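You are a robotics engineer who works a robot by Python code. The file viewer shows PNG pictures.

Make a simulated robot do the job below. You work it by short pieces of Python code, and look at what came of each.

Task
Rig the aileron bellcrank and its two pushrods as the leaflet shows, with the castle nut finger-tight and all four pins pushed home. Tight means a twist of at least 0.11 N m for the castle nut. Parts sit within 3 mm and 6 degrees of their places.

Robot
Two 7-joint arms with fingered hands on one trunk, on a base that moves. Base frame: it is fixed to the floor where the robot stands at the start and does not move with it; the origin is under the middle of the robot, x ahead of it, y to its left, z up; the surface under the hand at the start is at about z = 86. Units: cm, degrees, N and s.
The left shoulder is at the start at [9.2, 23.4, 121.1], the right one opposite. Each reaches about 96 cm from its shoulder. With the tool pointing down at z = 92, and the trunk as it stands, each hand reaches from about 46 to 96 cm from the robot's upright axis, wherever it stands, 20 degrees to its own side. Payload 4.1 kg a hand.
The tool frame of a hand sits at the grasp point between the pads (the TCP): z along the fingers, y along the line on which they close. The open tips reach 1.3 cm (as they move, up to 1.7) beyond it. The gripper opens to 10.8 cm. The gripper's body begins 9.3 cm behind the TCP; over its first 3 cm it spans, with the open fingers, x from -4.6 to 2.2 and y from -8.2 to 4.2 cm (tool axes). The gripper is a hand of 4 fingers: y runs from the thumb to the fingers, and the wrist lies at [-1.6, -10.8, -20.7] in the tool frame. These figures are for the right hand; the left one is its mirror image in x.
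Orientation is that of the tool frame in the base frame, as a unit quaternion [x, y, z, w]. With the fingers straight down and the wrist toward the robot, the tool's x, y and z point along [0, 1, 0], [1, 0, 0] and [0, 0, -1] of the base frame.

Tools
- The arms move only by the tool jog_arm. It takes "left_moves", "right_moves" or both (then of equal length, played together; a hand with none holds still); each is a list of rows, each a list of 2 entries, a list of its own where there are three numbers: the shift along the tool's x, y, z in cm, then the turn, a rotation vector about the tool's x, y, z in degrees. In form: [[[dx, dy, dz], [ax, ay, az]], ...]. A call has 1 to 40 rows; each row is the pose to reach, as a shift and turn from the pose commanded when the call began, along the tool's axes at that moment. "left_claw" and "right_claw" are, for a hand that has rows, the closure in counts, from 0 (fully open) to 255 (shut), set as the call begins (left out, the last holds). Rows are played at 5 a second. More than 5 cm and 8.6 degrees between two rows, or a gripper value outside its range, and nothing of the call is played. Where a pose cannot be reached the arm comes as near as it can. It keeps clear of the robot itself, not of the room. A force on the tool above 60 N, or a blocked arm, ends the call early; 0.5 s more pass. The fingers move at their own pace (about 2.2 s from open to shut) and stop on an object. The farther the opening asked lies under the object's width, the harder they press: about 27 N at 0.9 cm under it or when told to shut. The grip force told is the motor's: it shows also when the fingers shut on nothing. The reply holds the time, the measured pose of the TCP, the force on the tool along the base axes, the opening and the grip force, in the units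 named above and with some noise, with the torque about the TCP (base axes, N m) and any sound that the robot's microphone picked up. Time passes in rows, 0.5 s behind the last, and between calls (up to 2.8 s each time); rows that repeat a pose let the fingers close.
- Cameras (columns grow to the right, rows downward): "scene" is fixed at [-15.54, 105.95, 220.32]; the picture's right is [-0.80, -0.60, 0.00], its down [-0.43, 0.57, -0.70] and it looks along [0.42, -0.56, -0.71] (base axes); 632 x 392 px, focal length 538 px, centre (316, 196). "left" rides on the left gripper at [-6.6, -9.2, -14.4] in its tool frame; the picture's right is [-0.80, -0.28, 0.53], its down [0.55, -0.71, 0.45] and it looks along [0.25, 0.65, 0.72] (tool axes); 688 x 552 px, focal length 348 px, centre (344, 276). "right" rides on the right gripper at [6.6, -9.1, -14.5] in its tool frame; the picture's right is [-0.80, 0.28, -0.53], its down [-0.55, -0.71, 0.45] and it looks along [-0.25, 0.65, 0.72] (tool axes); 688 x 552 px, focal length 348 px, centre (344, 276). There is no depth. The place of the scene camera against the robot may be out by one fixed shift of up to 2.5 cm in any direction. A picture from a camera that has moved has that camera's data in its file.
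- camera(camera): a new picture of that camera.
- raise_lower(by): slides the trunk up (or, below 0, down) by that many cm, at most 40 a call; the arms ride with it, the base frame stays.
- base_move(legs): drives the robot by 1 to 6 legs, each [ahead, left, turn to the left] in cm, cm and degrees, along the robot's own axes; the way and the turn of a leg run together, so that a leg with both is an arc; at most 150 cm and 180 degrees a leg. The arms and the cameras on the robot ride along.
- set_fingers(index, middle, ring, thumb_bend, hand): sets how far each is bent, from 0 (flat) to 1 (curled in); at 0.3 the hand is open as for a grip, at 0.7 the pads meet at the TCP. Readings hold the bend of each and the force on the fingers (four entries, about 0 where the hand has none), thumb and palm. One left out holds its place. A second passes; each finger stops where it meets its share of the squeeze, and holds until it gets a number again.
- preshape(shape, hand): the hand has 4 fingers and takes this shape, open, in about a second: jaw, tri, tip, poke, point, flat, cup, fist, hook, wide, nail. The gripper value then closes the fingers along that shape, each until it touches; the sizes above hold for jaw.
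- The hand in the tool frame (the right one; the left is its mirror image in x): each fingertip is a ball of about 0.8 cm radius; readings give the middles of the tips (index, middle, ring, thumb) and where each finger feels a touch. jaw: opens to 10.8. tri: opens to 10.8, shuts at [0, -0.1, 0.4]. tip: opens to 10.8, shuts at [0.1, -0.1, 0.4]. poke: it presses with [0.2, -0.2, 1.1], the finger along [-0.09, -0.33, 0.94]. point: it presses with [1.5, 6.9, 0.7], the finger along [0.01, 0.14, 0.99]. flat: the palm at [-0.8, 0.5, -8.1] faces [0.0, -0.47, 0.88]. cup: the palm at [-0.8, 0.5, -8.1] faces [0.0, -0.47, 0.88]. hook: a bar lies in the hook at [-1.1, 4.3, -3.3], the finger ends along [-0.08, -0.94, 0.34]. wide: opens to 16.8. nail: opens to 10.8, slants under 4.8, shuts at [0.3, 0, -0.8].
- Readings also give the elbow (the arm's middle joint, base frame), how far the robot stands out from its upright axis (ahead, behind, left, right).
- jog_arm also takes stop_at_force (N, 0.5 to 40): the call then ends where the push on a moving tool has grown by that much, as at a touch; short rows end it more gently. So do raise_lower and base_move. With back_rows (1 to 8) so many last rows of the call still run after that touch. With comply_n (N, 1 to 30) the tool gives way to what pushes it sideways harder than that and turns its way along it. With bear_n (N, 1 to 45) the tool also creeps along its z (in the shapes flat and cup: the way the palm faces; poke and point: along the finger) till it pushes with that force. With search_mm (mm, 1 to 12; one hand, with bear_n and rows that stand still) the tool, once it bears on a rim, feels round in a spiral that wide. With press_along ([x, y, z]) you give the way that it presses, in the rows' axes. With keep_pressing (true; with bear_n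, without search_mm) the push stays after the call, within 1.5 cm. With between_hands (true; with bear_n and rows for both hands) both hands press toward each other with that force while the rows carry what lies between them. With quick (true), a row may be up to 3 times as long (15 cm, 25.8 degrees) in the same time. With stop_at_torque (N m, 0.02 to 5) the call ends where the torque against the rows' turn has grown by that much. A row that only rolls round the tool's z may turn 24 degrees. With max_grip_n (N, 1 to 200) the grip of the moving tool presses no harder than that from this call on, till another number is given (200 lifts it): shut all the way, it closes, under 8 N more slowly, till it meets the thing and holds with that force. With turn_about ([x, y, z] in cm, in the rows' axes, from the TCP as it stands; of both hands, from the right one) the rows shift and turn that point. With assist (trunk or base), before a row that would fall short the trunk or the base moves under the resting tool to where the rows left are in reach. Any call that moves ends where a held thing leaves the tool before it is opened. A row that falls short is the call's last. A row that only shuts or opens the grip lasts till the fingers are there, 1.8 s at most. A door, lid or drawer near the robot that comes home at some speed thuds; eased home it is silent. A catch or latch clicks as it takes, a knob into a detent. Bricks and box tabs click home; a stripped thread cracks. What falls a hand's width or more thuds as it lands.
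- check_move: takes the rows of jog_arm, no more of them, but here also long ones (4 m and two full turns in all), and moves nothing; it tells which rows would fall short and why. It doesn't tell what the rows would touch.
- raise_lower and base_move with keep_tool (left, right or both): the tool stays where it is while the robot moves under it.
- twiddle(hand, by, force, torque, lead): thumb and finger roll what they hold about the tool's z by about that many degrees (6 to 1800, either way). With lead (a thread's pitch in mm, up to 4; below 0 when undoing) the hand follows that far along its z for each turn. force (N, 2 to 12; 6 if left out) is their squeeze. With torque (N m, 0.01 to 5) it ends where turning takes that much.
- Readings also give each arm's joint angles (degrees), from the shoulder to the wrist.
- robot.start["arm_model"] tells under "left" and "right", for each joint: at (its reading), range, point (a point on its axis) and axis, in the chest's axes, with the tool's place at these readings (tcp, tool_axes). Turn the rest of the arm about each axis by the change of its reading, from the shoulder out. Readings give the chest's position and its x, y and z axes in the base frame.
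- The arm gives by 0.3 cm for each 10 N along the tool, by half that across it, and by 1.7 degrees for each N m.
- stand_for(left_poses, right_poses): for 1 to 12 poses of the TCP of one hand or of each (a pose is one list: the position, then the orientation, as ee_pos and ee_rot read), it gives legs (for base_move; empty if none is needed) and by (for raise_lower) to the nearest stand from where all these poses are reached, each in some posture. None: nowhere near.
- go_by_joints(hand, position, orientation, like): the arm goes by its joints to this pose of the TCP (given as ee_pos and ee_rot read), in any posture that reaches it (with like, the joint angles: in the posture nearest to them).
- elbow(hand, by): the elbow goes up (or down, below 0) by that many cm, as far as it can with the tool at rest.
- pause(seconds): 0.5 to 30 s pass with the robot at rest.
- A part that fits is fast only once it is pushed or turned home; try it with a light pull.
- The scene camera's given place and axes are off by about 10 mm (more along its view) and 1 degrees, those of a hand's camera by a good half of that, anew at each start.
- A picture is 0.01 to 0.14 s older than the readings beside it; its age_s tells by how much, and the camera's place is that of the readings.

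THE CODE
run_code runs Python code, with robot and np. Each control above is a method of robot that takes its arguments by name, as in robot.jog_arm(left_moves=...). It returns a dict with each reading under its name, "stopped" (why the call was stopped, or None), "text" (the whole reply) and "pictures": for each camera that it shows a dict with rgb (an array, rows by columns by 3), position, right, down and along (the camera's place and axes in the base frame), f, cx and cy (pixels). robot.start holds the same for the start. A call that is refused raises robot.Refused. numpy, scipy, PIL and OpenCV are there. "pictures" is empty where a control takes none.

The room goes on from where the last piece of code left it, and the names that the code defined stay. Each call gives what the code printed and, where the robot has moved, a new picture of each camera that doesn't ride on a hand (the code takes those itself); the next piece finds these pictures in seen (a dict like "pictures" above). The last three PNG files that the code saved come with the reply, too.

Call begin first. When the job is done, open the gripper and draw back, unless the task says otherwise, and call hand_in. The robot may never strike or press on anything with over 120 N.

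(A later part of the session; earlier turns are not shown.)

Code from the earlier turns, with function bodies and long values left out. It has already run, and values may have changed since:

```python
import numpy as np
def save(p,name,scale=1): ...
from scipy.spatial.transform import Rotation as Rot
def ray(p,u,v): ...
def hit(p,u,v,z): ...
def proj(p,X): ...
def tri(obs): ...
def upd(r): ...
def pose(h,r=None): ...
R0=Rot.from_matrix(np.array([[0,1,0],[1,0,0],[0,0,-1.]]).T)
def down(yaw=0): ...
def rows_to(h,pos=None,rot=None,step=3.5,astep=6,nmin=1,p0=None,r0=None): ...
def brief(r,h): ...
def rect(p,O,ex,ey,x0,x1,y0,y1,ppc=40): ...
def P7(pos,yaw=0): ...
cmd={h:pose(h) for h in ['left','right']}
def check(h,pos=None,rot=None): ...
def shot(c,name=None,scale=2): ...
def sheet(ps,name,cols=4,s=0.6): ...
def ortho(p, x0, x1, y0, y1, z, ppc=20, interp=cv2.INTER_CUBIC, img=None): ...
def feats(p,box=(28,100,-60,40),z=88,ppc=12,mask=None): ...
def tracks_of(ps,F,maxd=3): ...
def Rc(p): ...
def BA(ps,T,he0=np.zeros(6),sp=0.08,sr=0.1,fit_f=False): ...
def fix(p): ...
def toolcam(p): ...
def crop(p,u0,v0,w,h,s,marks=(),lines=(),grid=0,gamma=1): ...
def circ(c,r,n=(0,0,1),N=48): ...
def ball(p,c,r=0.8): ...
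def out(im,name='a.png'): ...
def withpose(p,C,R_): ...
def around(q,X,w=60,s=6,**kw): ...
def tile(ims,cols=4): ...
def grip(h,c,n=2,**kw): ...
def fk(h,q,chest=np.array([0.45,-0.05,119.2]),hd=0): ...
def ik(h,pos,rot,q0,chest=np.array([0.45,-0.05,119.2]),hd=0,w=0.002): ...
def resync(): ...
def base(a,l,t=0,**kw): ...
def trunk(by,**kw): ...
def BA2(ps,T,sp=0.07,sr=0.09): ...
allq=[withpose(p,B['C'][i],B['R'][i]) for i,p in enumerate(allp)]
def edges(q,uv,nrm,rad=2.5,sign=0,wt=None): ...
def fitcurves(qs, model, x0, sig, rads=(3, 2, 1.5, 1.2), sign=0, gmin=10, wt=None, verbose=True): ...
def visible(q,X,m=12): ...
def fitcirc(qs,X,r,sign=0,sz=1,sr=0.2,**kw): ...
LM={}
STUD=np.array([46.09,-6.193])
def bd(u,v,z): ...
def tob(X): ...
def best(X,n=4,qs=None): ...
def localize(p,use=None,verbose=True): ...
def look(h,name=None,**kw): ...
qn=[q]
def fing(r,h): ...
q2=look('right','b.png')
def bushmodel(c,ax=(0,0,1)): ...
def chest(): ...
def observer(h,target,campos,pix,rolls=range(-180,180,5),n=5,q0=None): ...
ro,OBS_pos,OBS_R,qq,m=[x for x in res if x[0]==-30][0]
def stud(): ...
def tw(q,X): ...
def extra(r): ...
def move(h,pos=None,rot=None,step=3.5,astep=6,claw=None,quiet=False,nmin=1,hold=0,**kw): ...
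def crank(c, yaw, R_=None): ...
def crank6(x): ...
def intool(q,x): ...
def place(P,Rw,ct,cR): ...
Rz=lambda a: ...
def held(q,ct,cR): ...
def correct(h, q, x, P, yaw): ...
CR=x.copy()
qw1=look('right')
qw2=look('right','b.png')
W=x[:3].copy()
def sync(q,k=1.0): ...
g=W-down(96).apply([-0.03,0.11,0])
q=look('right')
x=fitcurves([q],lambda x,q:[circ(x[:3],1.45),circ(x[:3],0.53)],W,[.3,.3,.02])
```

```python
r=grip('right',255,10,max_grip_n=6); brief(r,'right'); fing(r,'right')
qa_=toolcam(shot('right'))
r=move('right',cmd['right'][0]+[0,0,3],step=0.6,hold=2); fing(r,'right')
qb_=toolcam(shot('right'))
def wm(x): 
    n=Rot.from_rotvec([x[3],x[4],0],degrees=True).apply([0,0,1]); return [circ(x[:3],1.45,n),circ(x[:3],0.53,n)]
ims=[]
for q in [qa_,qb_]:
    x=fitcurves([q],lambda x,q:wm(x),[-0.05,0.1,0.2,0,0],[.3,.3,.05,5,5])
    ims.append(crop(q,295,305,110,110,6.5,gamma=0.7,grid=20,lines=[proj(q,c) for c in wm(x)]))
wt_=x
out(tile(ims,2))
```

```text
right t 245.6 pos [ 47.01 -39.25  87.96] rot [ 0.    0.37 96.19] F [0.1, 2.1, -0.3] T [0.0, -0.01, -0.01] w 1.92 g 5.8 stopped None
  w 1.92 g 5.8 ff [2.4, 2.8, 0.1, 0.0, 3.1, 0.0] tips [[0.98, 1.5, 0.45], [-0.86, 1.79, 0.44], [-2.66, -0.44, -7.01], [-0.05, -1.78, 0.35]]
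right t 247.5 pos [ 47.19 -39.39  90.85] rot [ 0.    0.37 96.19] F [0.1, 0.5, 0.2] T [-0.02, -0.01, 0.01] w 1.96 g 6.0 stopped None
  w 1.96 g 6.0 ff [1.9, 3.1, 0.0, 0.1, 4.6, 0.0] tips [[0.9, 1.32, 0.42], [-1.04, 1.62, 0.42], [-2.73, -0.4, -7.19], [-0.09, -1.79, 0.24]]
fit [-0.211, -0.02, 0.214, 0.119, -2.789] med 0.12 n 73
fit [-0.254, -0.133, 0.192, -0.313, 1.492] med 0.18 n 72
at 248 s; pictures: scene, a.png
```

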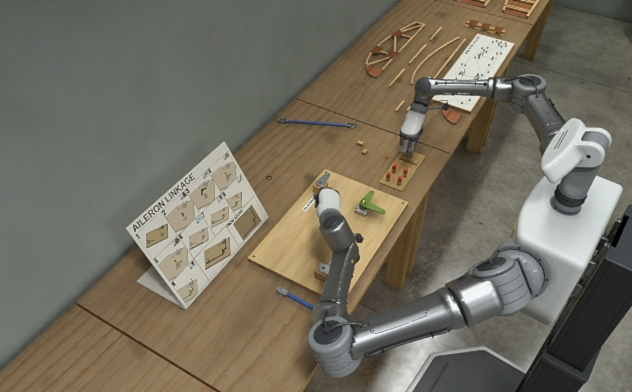

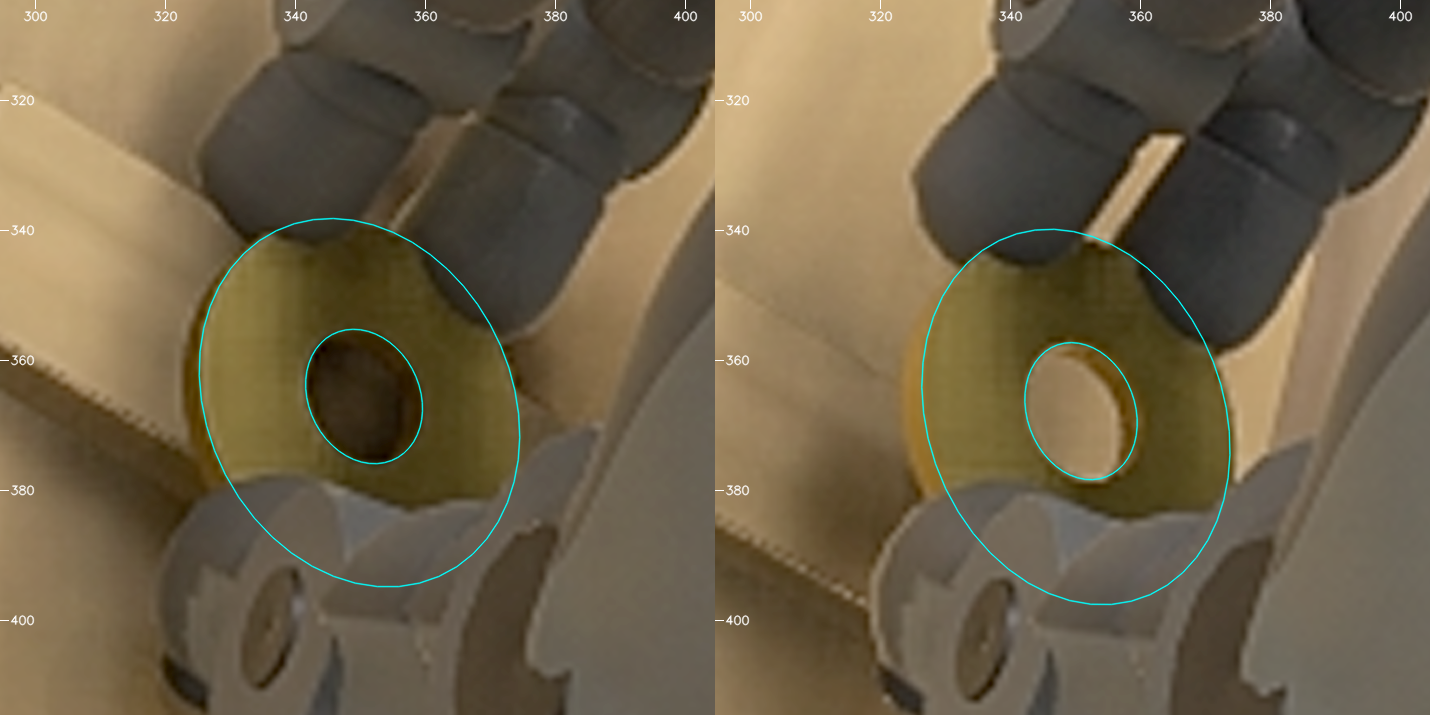

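```python
r=move('right',cmd['right'][0]+[0,0,8],step=2)
tR=down(51); tp=np.r_[STUD,94.6]-tR.apply(wt_[:3])
r=move('right',tp+[0,0,3.5],tR,step=2,astep=4); fing(r,'right')
r=move('right',tp,tR,step=1,hold=3,stop_at_force=2.5)
qr=look('right'); ql=look('left'); sync(qr,0.7)
x=fitcurves([qr,ql],lambda x,q:wm(x),list(tw(qr,wt_[:3]))+[0,0],[.3,.3,.3,5,5])
def both(curves,c,ws=(130,130)):
    out(tile([around(q,c,w,750/w,gamma=0.7,grid=20,lines=[proj(q,k) for k in stud()]+[(proj(q,k),(255,0,255)) for k in curves]) for q,w in zip((qr,ql),ws)],2))
both(wm(x),x[:3])
```

```text
right t 248.8 pos [ 47.11 -39.41  99.17] rot [ 0.    0.37 96.19] F [0.2, -0.6, 0.4] T [-0.03, -0.02, 0.0] w 1.92 g 5.9 stopped None
right t 253.5 pos [45.89 -5.97 98.11] rot [-0.17  0.33 50.99] F [-0.3, 0.1, -0.4] T [0.0, 0.02, 0.01] w 1.67 g 5.8 stopped None
  w 1.67 g 5.8 ff [1.5, 3.4, 0.0, 0.0, 4.5, 0.0] tips [[0.87, 1.29, 0.55], [-0.89, 1.68, 0.37], [-2.73, -0.4, -7.19], [-0.09, -1.79, 0.24]]
right t 256.0 pos [45.92 -5.89 94.48] rot [-0.17  0.33 50.99] F [-0.5, 0.0, -1.0] T [-0.03, 0.03, 0.01] w 1.79 g 6.2 stopped None
loc right 51 ['s2', 'bFR'] corr [-0.06 -0.02  0.02 -0.03  0.07  0.02] med 0.27
  vtcp [46.   -5.91 94.58] vrot [-0.13  0.34 50.98] cmd [45.98 -5.93 94.79]
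loc left 33 ['s1', 's2', 'bFR', 'aScrew'] corr [ 0.01  0.04  0.11 -0.02 -0.01 -0.  ] med 0.32
  vtcp [51.93  9.97 99.24] vrot [  5.22 -39.04 -53.97] cmd [51.87 10.05 99.28]
fit [46.029, -6.199, 94.463, 0.213, -0.234] med 0.41 n 119
at 256 s; pictures: scene, a.png
```

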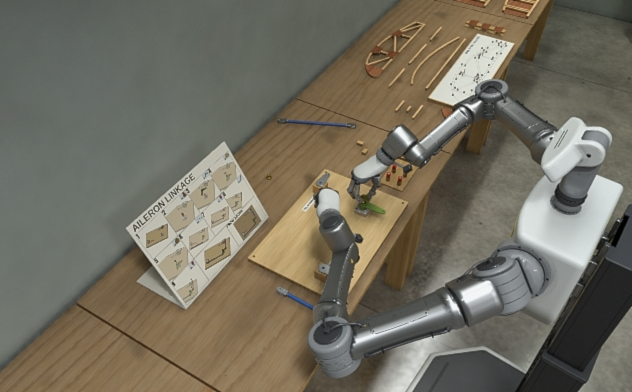

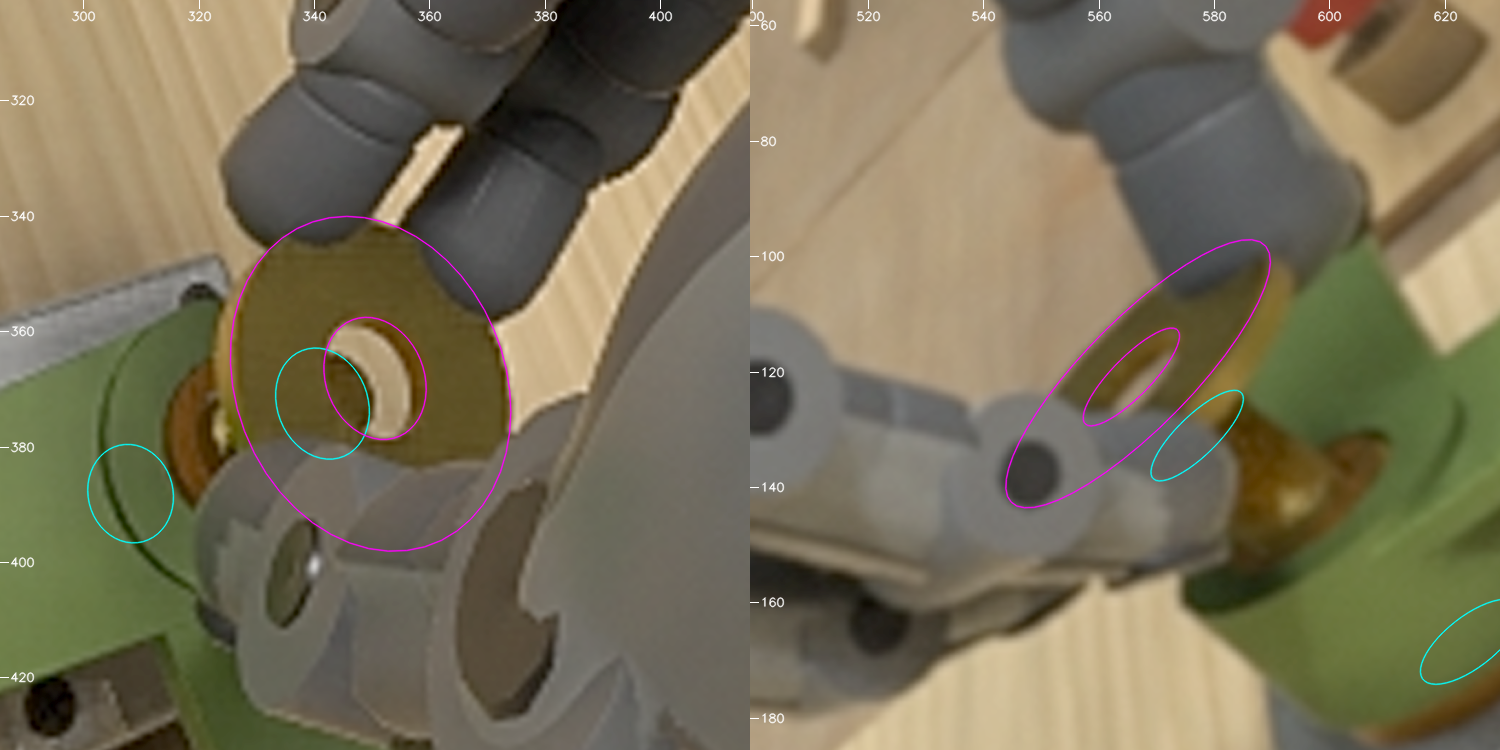

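```python
wt_[:3]=qr['vrot'].inv().apply(x[:3]-qr['vtcp'])
r=move('right',cmd['right'][0]+np.r_[STUD-x[:2],-0.3],hold=2)
r=move('right',cmd['right'][0]-[0,0,1.1],step=0.08,hold=2,stop_at_force=2.5); fing(r,'right')
qr=look('right'); ql=look('left')
x=fitcurves([qr,ql],lambda x,q:wm(x)[:1],list(tw(qr,wt_[:3]))+[0,0],[.1,.1,.1,5,5])
both(wm(x),x[:3])
```

```text
right t 257.1 pos [45.94 -5.94 94.43] rot [-0.17  0.33 50.99] F [0.7, -0.8, 0.1] T [-0.04, 0.0, 0.02] w 1.77 g 5.7 stopped None
right t 260.8 pos [46.04 -5.98 93.11] rot [-0.17  0.33 50.99] F [-0.3, 0.1, -0.3] T [0.0, 0.0, 0.0] w 1.91 g 5.8 stopped None
  w 1.91 g 5.8 ff [1.3, 3.5, 0.1, 0.0, 4.5, 0.0] tips [[0.85, 1.26, 0.4], [-0.89, 1.68, 0.37], [-2.73, -0.4, -7.19], [-0.09, -1.79, 0.24]]
loc right 55 ['s2', 'bFR'] corr [-0.02 -0.08  0.1   0.01  0.03 -0.1 ] med 0.37
  vtcp [46.05 -5.92 93.16] vrot [-0.13  0.34 50.98] cmd [46.05 -5.91 93.24]
loc left 29 ['s1', 's2', 'bFR', 'aScrew'] corr [ 0.01  0.04  0.1  -0.02 -0.01 -0.01] med 0.28
  vtcp [51.93  9.97 99.24] vrot [  5.22 -39.04 -53.97] cmd [51.87 10.05 99.28]
fit [46.128, -6.179, 93.036, -1.95, 1.978] med 0.28 n 53
at 261 s; pictures: scene, a.png
```

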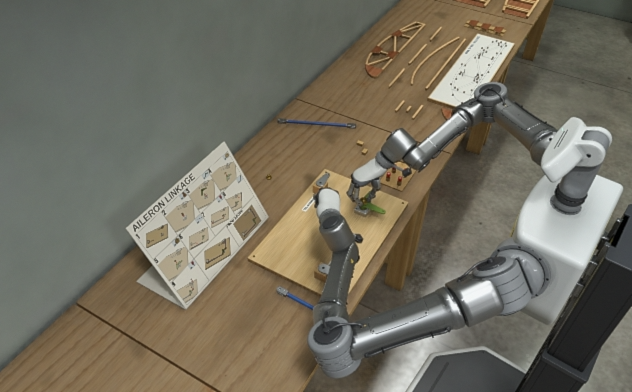

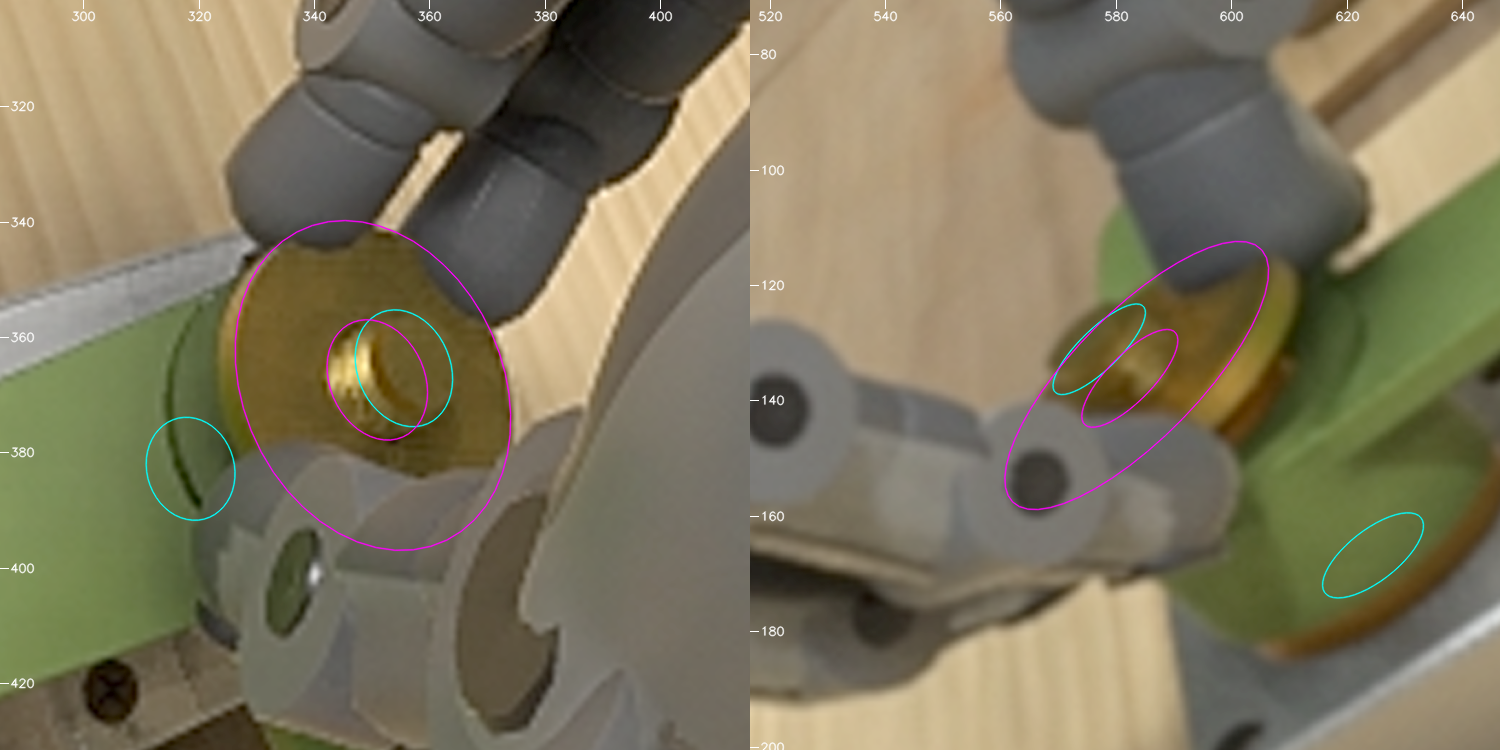

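```python
r=move('right',cmd['right'][0]-[0,0,0.22],step=0.08,hold=2,stop_at_force=2)
r=grip('right',205,3); fing(r,'right')
r=grip('right',165,3); fing(r,'right')
r=move('right',cmd['right'][0]+[0,0,6],step=1.0,hold=2)
qr=look('right'); ql=look('left'); sync(qr,0.5)
x=fitcurves([qr,ql],lambda x,q:wm(x)[:1],list(STUD)+[92.45,0,0],[.1,.1,.2,5,5])
CR=fitcurves([qr,ql],lambda x,q:crank6(x)[1:],CR,[.05,.05,.05,2,2,3])
both(wm(x)+crank6(CR)[1:],x[:3],(240,130))
```

```text
right t 262.6 pos [46.   -6.01 93.1 ] rot [-0.17  0.33 50.99] F [-0.1, 0.0, -0.2] T [0.0, 0.02, -0.01] w 1.92 g 5.4 stopped stopped in row 5 (right hand): the force on the tool changed by as much as was asked; the commanded pose now lies on the row's line, as far along as the tool got
  w 2.11 g 0.0 ff [0.2, 0.5, 0.0, 0.0, 0.9, 0.0] tips [[0.86, 1.54, 0.34], [-0.87, 1.84, 0.37], [-2.73, -0.4, -7.19], [-0.07, -1.99, 0.35]]
  w 3.94 g 0.1 ff [0.1, 0.0, 0.1, 0.1, 0.0, 0.0] tips [[0.96, 2.63, 0.39], [-0.89, 2.75, 0.39], [-2.74, -0.82, -5.99], [-0.16, -2.74, 0.3]]
right t 267.1 pos [45.96 -5.97 98.99] rot [-0.34  0.34 50.95] F [0.6, -0.1, 0.6] T [-0.02, -0.03, -0.02] w 3.94 g 0.0 stopped None
loc right 58 ['s2', 'kScrew', 'bNL'] corr [ 0.04  0.08  0.03  0.13 -0.04  0.04] med 0.47
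  vtcp [46.   -5.89 98.96] vrot [-0.18  0.36 50.96] cmd [46.05 -5.91 99.23]
loc left 33 ['s1', 's2', 'bFR', 'aScrew'] corr [ 0.01  0.04  0.1  -0.03 -0.01 -0.  ] med 0.38
  vtcp [51.93  9.97 99.24] vrot [  5.21 -39.05 -53.97] cmd [51.87 10.05 99.28]
fit [46.107, -6.214, 92.466, 2.176, -2.172] med 0.12 n 86
fit [46.004, -6.236, 92.143, 1.84, -5.224, 6.381] med 0.22 n 72
at 267 s; pictures: scene, a.png
```

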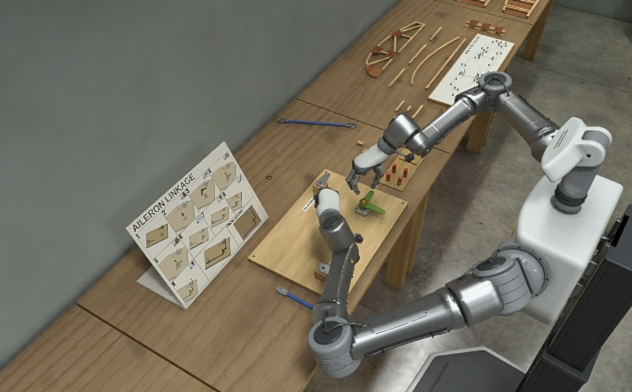

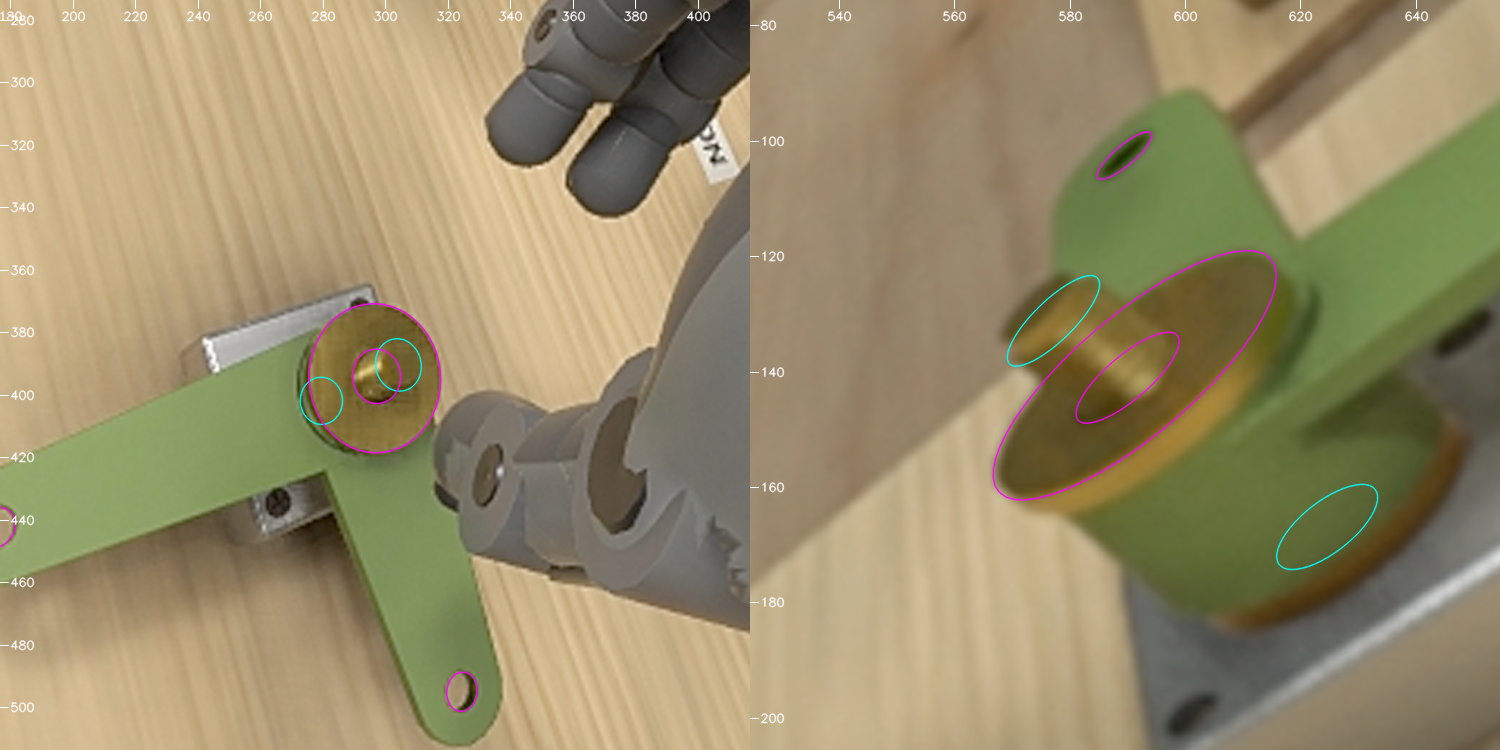

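```python
def hexa(c,af,ang,n=8,R_=None):
    # ang: direction of a flat's normal
    a=np.radians(ang+30+60*np.arange(7)); P=np.c_[np.cos(a),np.sin(a),0*a]*af/np.sqrt(3)
    Q=np.vstack([np.linspace(P[i],P[i+1],n,endpoint=False) for i in range(6)]+[P[:1]])
    return np.array(c)+(Q if R_ is None else R_.apply(Q))
ims=[]
for q in qn[:2]+[q2]:
    ims.append(ortho(q,81,84.5,-2.8,0.7,86.7,150))
out(tile(ims,3),'b.png')
print([hit(qn[1],u,v,86.07) for u,v in [(281.5,425),(291.5,437),(285.5,410)]])
print([hit(qn[1],u,v,86.7) for u,v in [(286.5,423),(297,435.5),(290,408.5),(303.5,404.5),(313,417),(310.5,431)]])
```

```text
[array([81.91, -0.79, 86.07]), array([82.15, -1.76, 86.07]), array([82.6 , -0.14, 86.07])]
[array([81.98, -0.79, 86.7 ]), array([82.23, -1.79, 86.7 ]), array([82.63, -0.16, 86.7 ]), array([83.6 , -0.42, 86.7 ]), array([83.8 , -1.44, 86.7 ]), array([83.19, -2.06, 86.7 ])]
at 267 s; pictures: b.png
```

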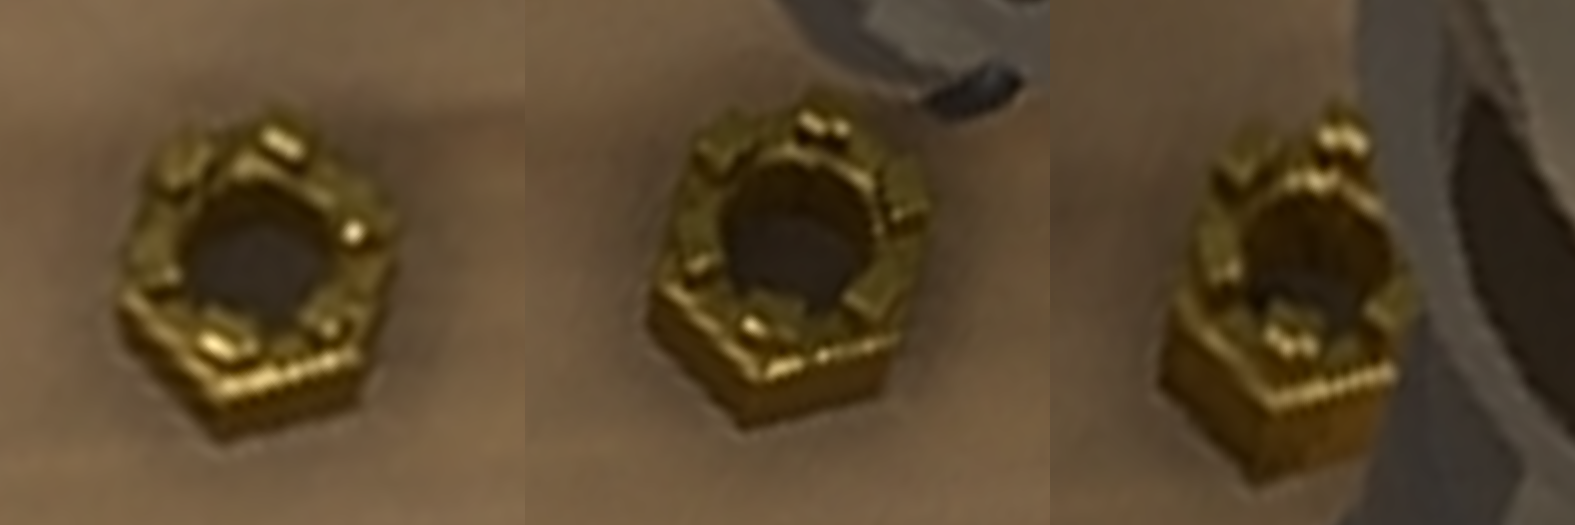

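```python
r=move('right',[52,-12,108],down(13))
r=move('left',[42,36,116],down(-10))
r=upd(robot.preshape(shape='nail',hand='right')); r=grip('right',185,4,max_grip_n=5); fing(r,'right')
r=base(15,5); r=trunk(-4)
NY=12.5
print(check('right',[82.9,-1.1,86.3],down(NY)))
r=move('right',[82.9,-1.2,97],down(NY),hold=2); q1=look('right'); sync(q1,0.7)
r=move('right',[82.9,-1.2,90.5],down(NY),step=2,hold=3); q2=look('right','b.png')
def nutm(x,q=None):
    R_=Rot.from_rotvec([x[4],x[5],0],degrees=True) if len(x)>4 else None
    c=np.array(x[:3]); n=np.array([0,0,1.]) if R_ is None else R_.apply([0,0,1])
    return [hexa(c,1.7,x[3],R_=R_),hexa(c+0.7*n,1.7,x[3],R_=R_),circ(c+0.7*n,0.52,n)]
N0=[82.87,-1.08,86.07,13.9]
out(tile([around(q,N0[:3],w,750/w,gamma=0.7,lines=[proj(q,c) for c in nutm(N0)]) for q,w in [(q1,60),(q2,80)]],2))
```

```text
right t 269.0 pos [ 51.97 -11.98 107.92] rot [-0.16  0.   12.91] F [0.0, 0.0, -0.2] T [0.03, 0.01, 0.01] w 3.94 g 0.0 stopped None
left t 271.5 pos [ 41.86  36.   115.97] rot [-0.32  0.16 -9.98] F [0.4, 0.9, 0.2] T [0.0, 0.01, -0.01] w 0.0 g 0.0 stopped None
  w 3.0 g 0.1 ff [0.0, 0.0, 0.1, 0.1, 0.0, 0.0] tips [[0.22, 2.33, -0.71], [-1.06, -0.31, -5.03], [-2.74, -0.82, -5.99], [0.0, -2.26, -0.82]]
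base [-0.14, 4.91, 0.1] None
trunk [0.21, 5.07, 118.64] None
True
right t 282.0 pos [82.95 -1.39 96.88] rot [ 0.08  0.08 12.66] F [0.0, 0.0, -0.8] T [0.01, 0.01, -0.01] w 2.99 g 0.0 stopped None
loc right 0 [] corr [0. 0. 0. 0. 0. 0.] med None
  vtcp [82.92 -1.3  96.8 ] vrot [ 0.03  0.08 12.49] cmd [82.9 -1.2 97. ]
right t 283.4 pos [82.87 -1.05 90.59] rot [ 0.08  0.08 12.66] F [-0.3, -0.9, 0.0] T [0.03, 0.0, 0.0] w 2.99 g 0.1 stopped None
loc right 2 [] corr [ 0.06 -0.06 -0.03 -0.02 -0.01  0.02] med 0.44
  vtcp [82.91 -0.97 90.42] vrot [ 0.06  0.05 12.57] cmd [82.9 -1.2 90.5]
at 283 s; pictures: scene, b.png, a.png
```

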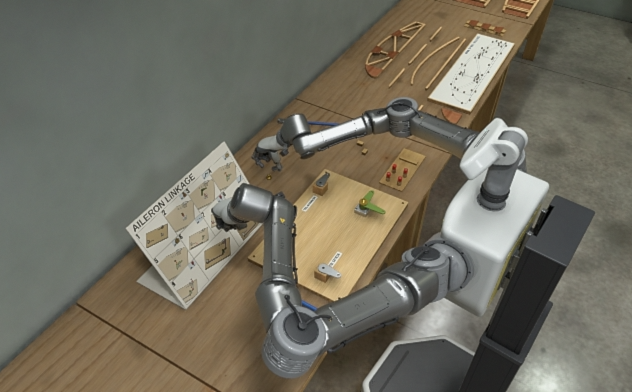

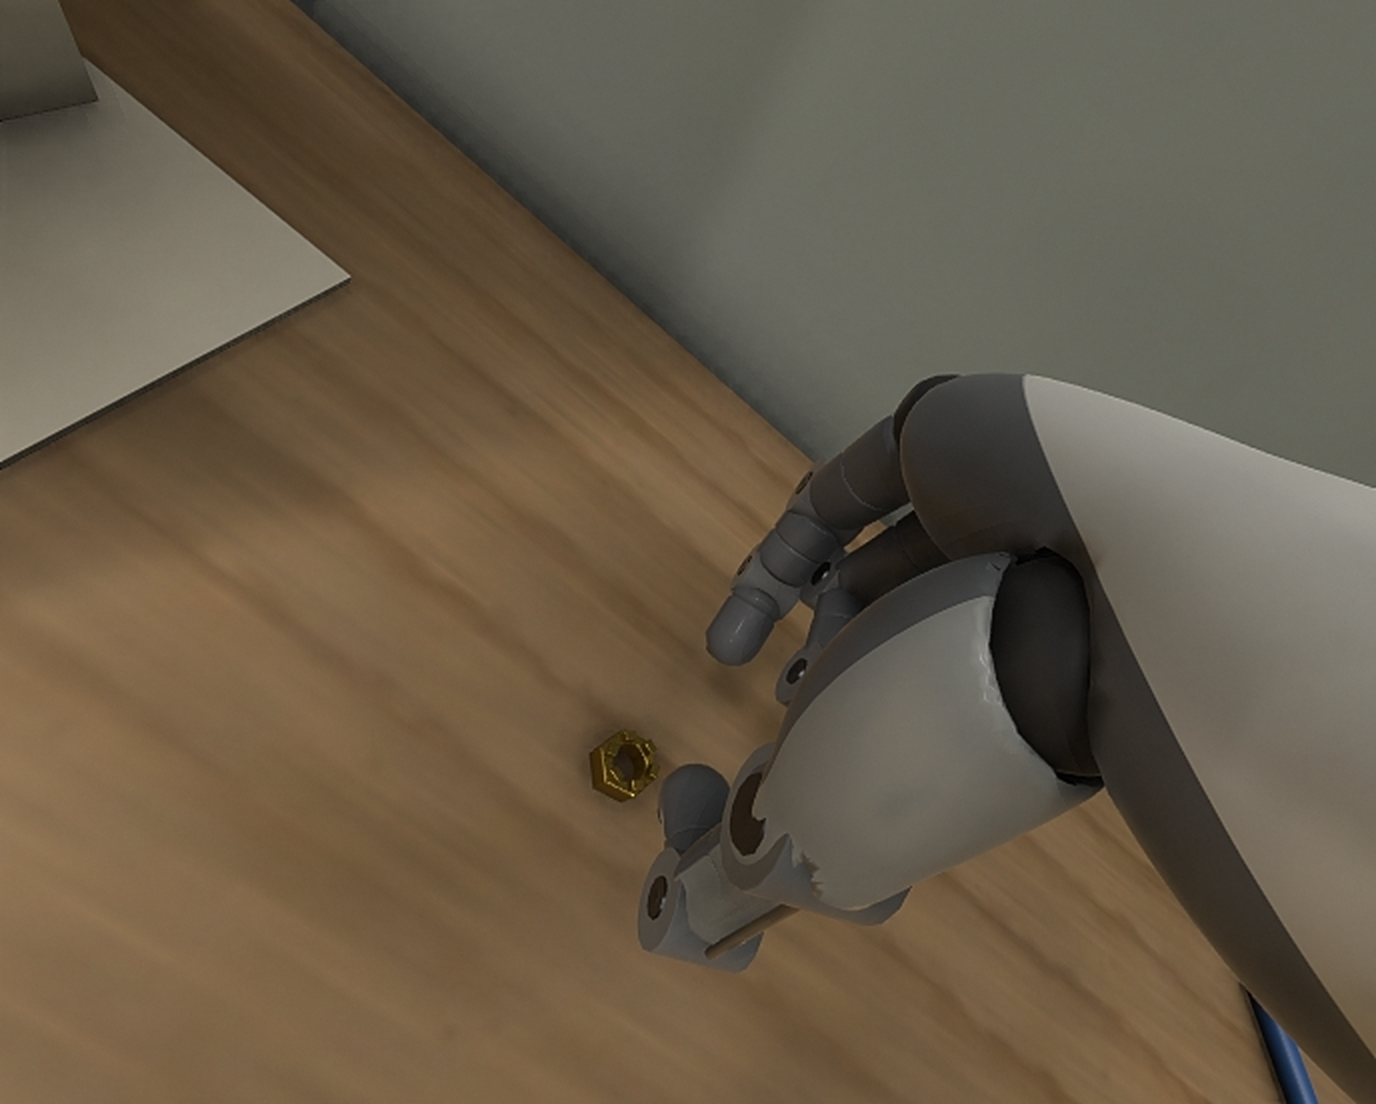

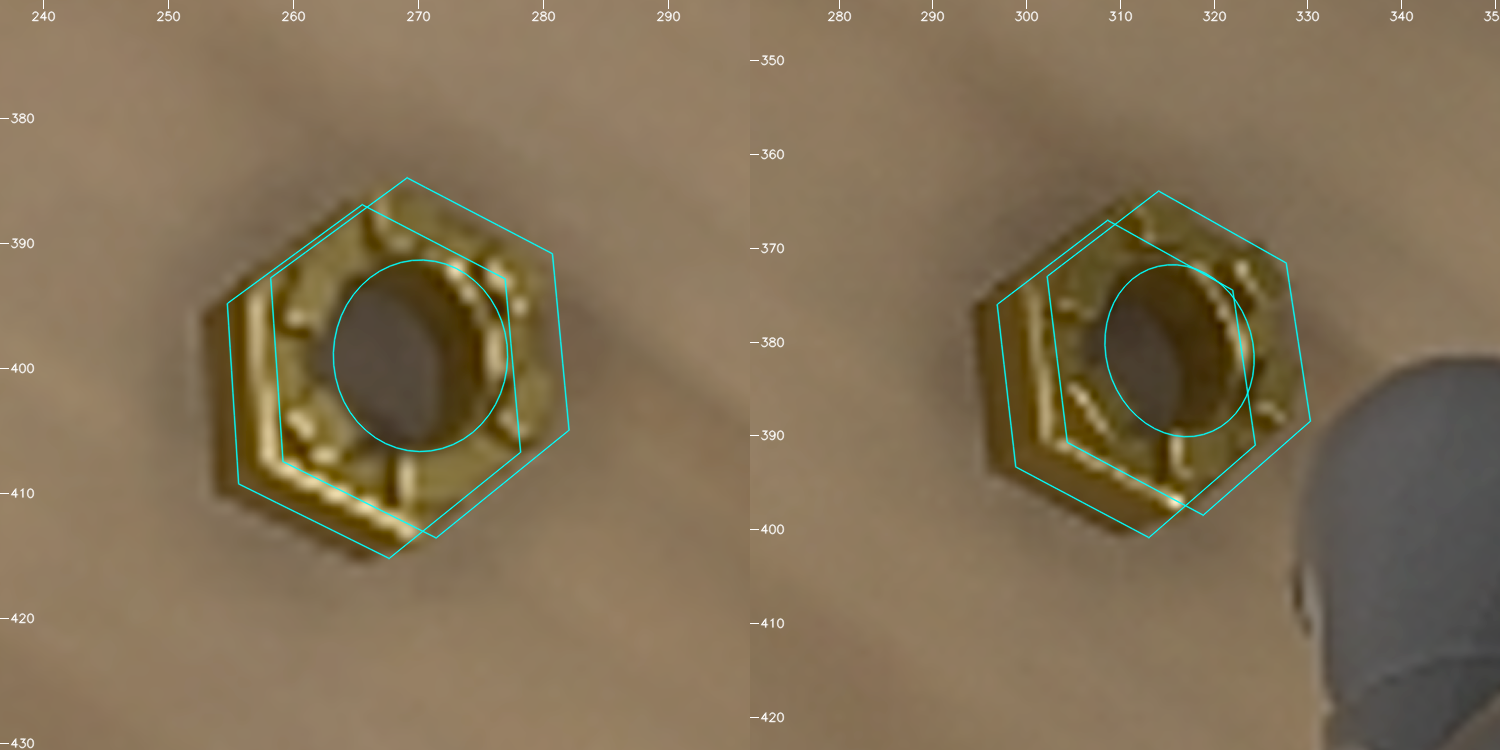

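```python
def nutm(x,q=None,H=0.8):
    R_=Rot.from_rotvec([x[4],x[5],0],degrees=True) if len(x)>4 else None
    c=np.array(x[:3]); n=np.array([0,0,1.]) if R_ is None else R_.apply([0,0,1])
    return [hexa(c,1.7,x[3],R_=R_),hexa(c+H*n,1.7,x[3],R_=R_),circ(c+H*n,0.52,n)]
N1=hit(q2,314.6,380.8,86.87); print(N1, hit(q1,268.8,399,86.87))
sync(q2,0.7)
g=N1-down(NY).apply([0.17,0,0]); g[2]=86.65
r=move('right',g,down(NY),step=0.7,hold=3,stop_at_force=3)
q3=look('right')
N0=[N1[0],N1[1],86.07,14.5]
out(around(q3,N0[:3],130,7,gamma=0.7,lines=[proj(q3,c) for c in nutm(N0)],marks=[proj(q3,tw(q3,[0.17,0,q3['vtcp'][2]-86.87]))]))
```

```text
[82.74 -0.96 86.87] [82.76 -0.98 86.87]
right t 285.7 pos [82.73 -1.21 86.64] rot [ 0.08  0.08 12.66] F [0.2, -0.7, -0.4] T [-0.01, 0.0, -0.01] w 2.99 g 0.0 stopped None
loc right 1 [] corr [-0.04 -0.   -0.06 -0.01  0.06  0.  ] med 0.15
  vtcp [82.77 -1.21 86.68] vrot [ 0.03  0.08 12.6 ] cmd [82.78 -1.13 86.65]
at 286 s; pictures: scene, a.png
```

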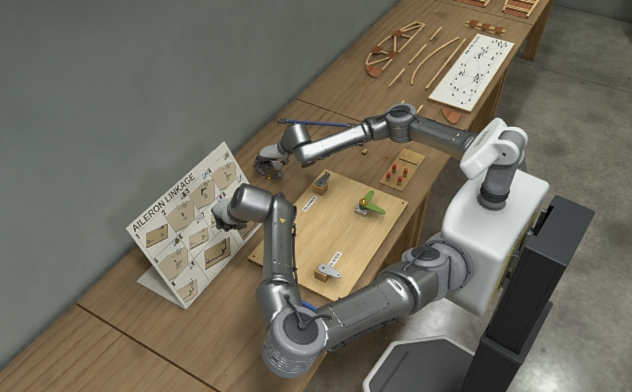

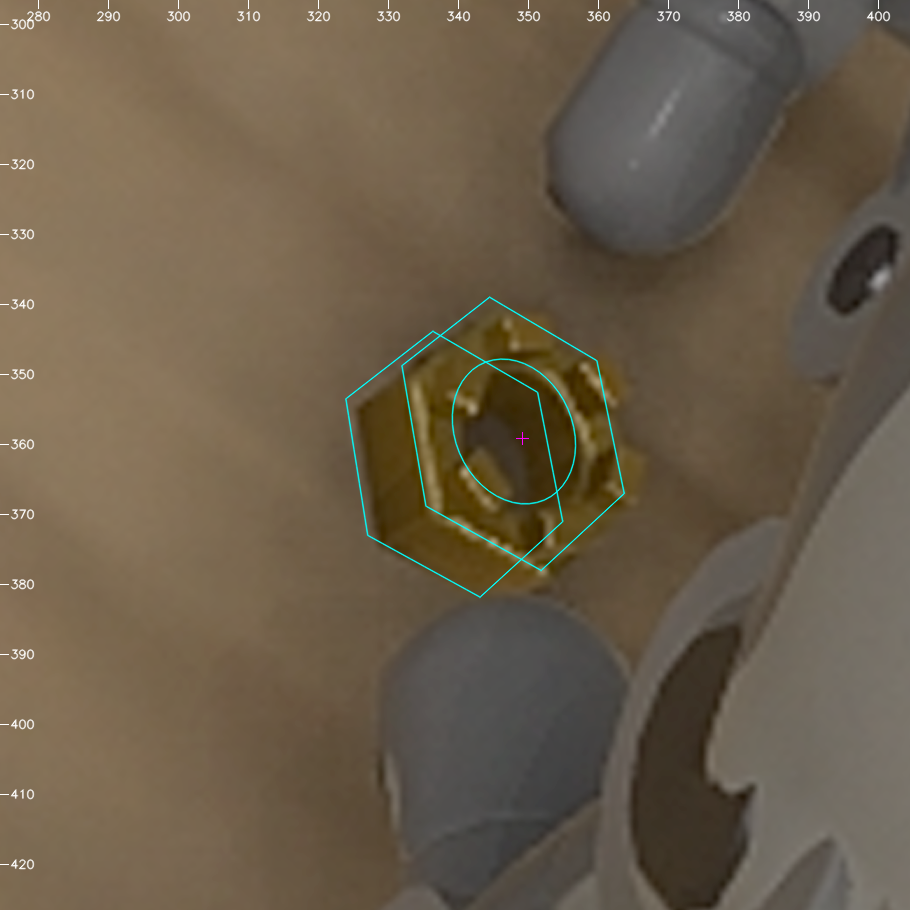

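```python
r=move('right',hold=5,bear_n=3); fing(r,'right')
r=move('right',hold=8,bear_n=3,claw=255,max_grip_n=5); fing(r,'right')
qa_=toolcam(shot('right')); zt=r['right_ee_pos'][2]
r=move('right',cmd['right'][0]+[0,0,3.2],step=0.8,hold=2); fing(r,'right')
qb_=toolcam(shot('right'))
def nut_t(x): 
    F_=Rot.from_matrix(R0.as_matrix().T)
    R_=Rot.from_rotvec([x[4],x[5],0],degrees=True)*F_
    c=np.array(x[:3]); n=R_.apply([0,0,1])
    return [hexa(c,1.7,x[3],R_=R_),hexa(c+0.8*n,1.7,x[3],R_=R_),circ(c+0.8*n,0.52,n)]
nt=[0.17,0,zt-86.07,2,0,0]
out(tile([crop(q,305,305,100,100,7,gamma=0.7,grid=10,lines=[proj(q,c) for c in nut_t(nt)]) for q in [qa_,qb_]],2))
```

```text
[cmd reset] [82.92 -1.05 86.09]
right t 287.4 pos [82.87 -1.13 86.08] rot [ 0.16 -0.16 12.59] F [0.6, 0.3, 3.2] T [0.04, -0.04, 0.0] w 3.01 g 0.1 stopped None
  w 3.01 g 0.1 ff [2.8, 0.0, 0.0, 0.1, 0.1, 0.0] tips [[0.22, 2.33, -0.71], [-1.06, -0.31, -5.03], [-2.74, -0.82, -5.99], [0.0, -2.26, -0.82]]
  [cmd reset] [82.89 -1.06 85.88]
right t 290.5 pos [82.84 -1.14 85.87] rot [ 0.08 -0.08 12.59] F [0.9, 0.8, 2.5] T [0.04, -0.01, 0.03] w 1.62 g 4.7 stopped None
  w 1.62 g 4.7 ff [5.5, 0.1, 0.0, 0.1, 3.9, 0.0] tips [[0.31, 1.49, -0.97], [-0.85, -0.26, -6.13], [-2.66, -0.67, -6.91], [0.07, -1.39, -0.92]]
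right t 292.4 pos [82.72 -1.07 88.89] rot [ 0.08  0.08 12.59] F [-0.4, 0.5, 0.1] T [-0.01, 0.01, 0.04] w 1.6 g 5.2 stopped None
  w 1.6 g 5.2 ff [2.9, 0.0, 0.0, 0.0, 2.9, 0.0] tips [[0.31, 1.49, -0.97], [-0.85, -0.26, -6.13], [-2.66, -0.67, -6.91], [0.07, -1.39, -0.92]]
at 292 s; pictures: scene, a.png
```

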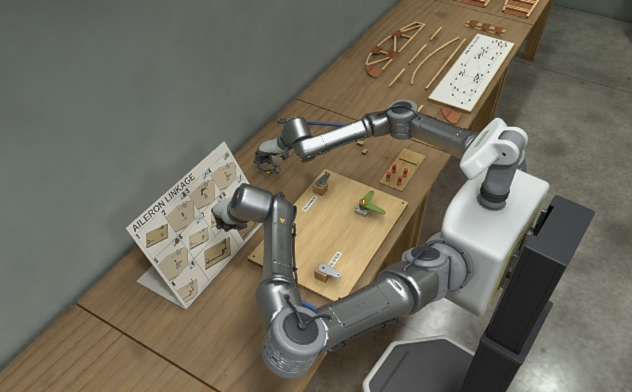

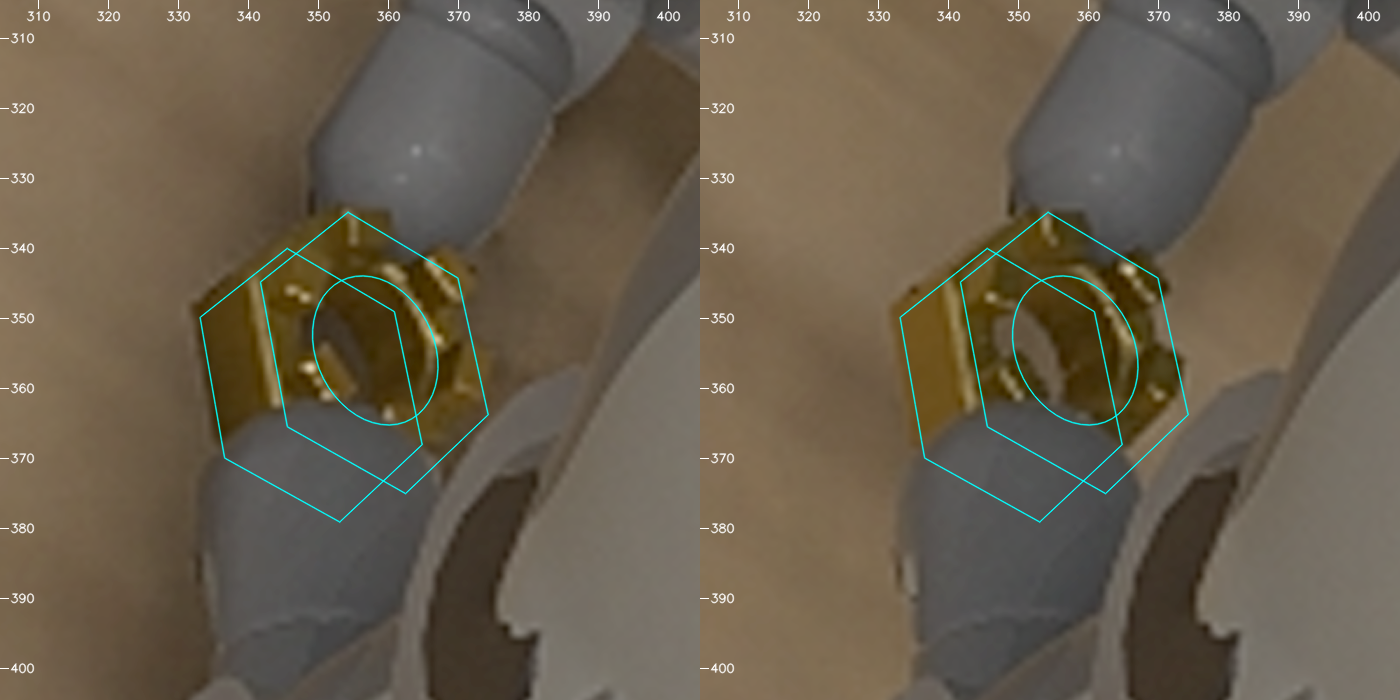

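```python
nt=[0.27,0.03,-0.17,2,0,0]
r=move('right',[82,-1.5,100],step=2)
r=move('right',[66,-3,104],down(22),step=2.2,hold=1); fing(r,'right')
r=trunk(2); r=base(-15,-5); fing(r,'right')
r=move('left',OBS_pos+[-2,8,6],OBS_R); r=move('left',OBS_pos+[0,0,-0.5],OBS_R,hold=1)
tR=down(22); tp=np.r_[STUD,94.4]-tR.apply(nt[:3])
r=move('right',tp+[0,0,3.5],tR,step=2,astep=4,hold=2); q=look('right'); sync(q,0.8)
r=move('right',tp,tR,step=1,hold=3,stop_at_force=2.5); fing(r,'right')
qr=look('right'); ql=look('left'); sync(qr,0.5)
both([tw(qr,c) for c in nut_t(nt)],np.r_[STUD,94.3],(100,110))
```

```text
right t 294.1 pos [81.84 -1.58 99.9 ] rot [ 0.08  0.08 12.59] F [-0.1, -0.4, -0.2] T [-0.03, -0.01, -0.05] w 1.6 g 4.9 stopped None
right t 296.3 pos [ 65.85  -3.1  104.  ] rot [-0.16 -0.16 22.02] F [0.0, 0.5, -1.2] T [-0.01, 0.03, 0.03] w 1.16 g 5.2 stopped None
  w 1.16 g 5.2 ff [4.0, 0.0, 0.1, 0.0, 4.2, 0.0] tips [[0.21, 1.55, -0.7], [-0.85, -0.26, -6.13], [-2.66, -0.67, -6.91], [0.03, -1.22, -0.88]]
trunk [0.31, 5.13, 119.42] None
base [-15.41, -0.2, -0.2] None
  w 1.07 g 5.5 ff [4.3, 0.0, 0.1, 0.0, 4.4, 0.0] tips [[0.27, 1.48, -0.72], [-0.85, -0.26, -6.13], [-2.66, -0.67, -6.91], [0.18, -1.33, -0.86]]
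left t 304.0 pos [ 51.85  14.96 104.26] rot [  4.89 -39.02 -53.85] F [-0.6, -0.1, -0.6] T [0.03, -0.03, -0.02] w 0.0 g 0.0 stopped None
left t 305.3 pos [53.69  6.93 97.86] rot [  4.89 -39.02 -53.85] F [0.4, 0.5, -0.6] T [0.02, 0.01, 0.0] w 0.0 g 0.1 stopped None
right t 307.1 pos [46.22 -6.53 97.67] rot [ 0.   -0.16 22.02] F [-0.5, -1.2, 0.5] T [0.04, 0.02, 0.02] w 1.27 g 5.1 stopped None
loc right 42 ['s1'] corr [ 0.02  0.06 -0.01  0.07  0.03  0.06] med 0.29
  vtcp [46.2  -6.51 97.63] vrot [ 0.04 -0.09 21.99] cmd [46.16 -6.45 97.73]
right t 309.2 pos [46.05 -6.61 94.22] rot [ 0.    0.   22.02] F [-0.6, -0.2, -0.2] T [-0.02, 0.03, -0.01] w 1.27 g 5.1 stopped None
  w 1.27 g 5.1 ff [4.1, 0.1, 0.0, 0.1, 4.1, 0.0] tips [[0.35, 1.42, -0.81], [-0.85, -0.26, -6.13], [-2.66, -0.67, -6.91], [0.11, -1.46, -0.84]]
loc right 43 ['s1'] corr [ 0.03 -0.1   0.01 -0.06  0.   -0.01] med 0.32
  vtcp [46.13 -6.52 94.27] vrot [ 0.05 -0.07 21.98] cmd [46.16 -6.45 94.23]
loc left 39 ['s1', 's2', 'bFR', 'aScrew'] corr [-0.09 -0.01  0.09  0.    0.11  0.03] med 0.31
  vtcp [53.68  6.92 97.89] vrot [  4.81 -38.89 -53.8 ] cmd [53.87  7.05 97.78]
at 309 s; pictures: scene, a.png
```

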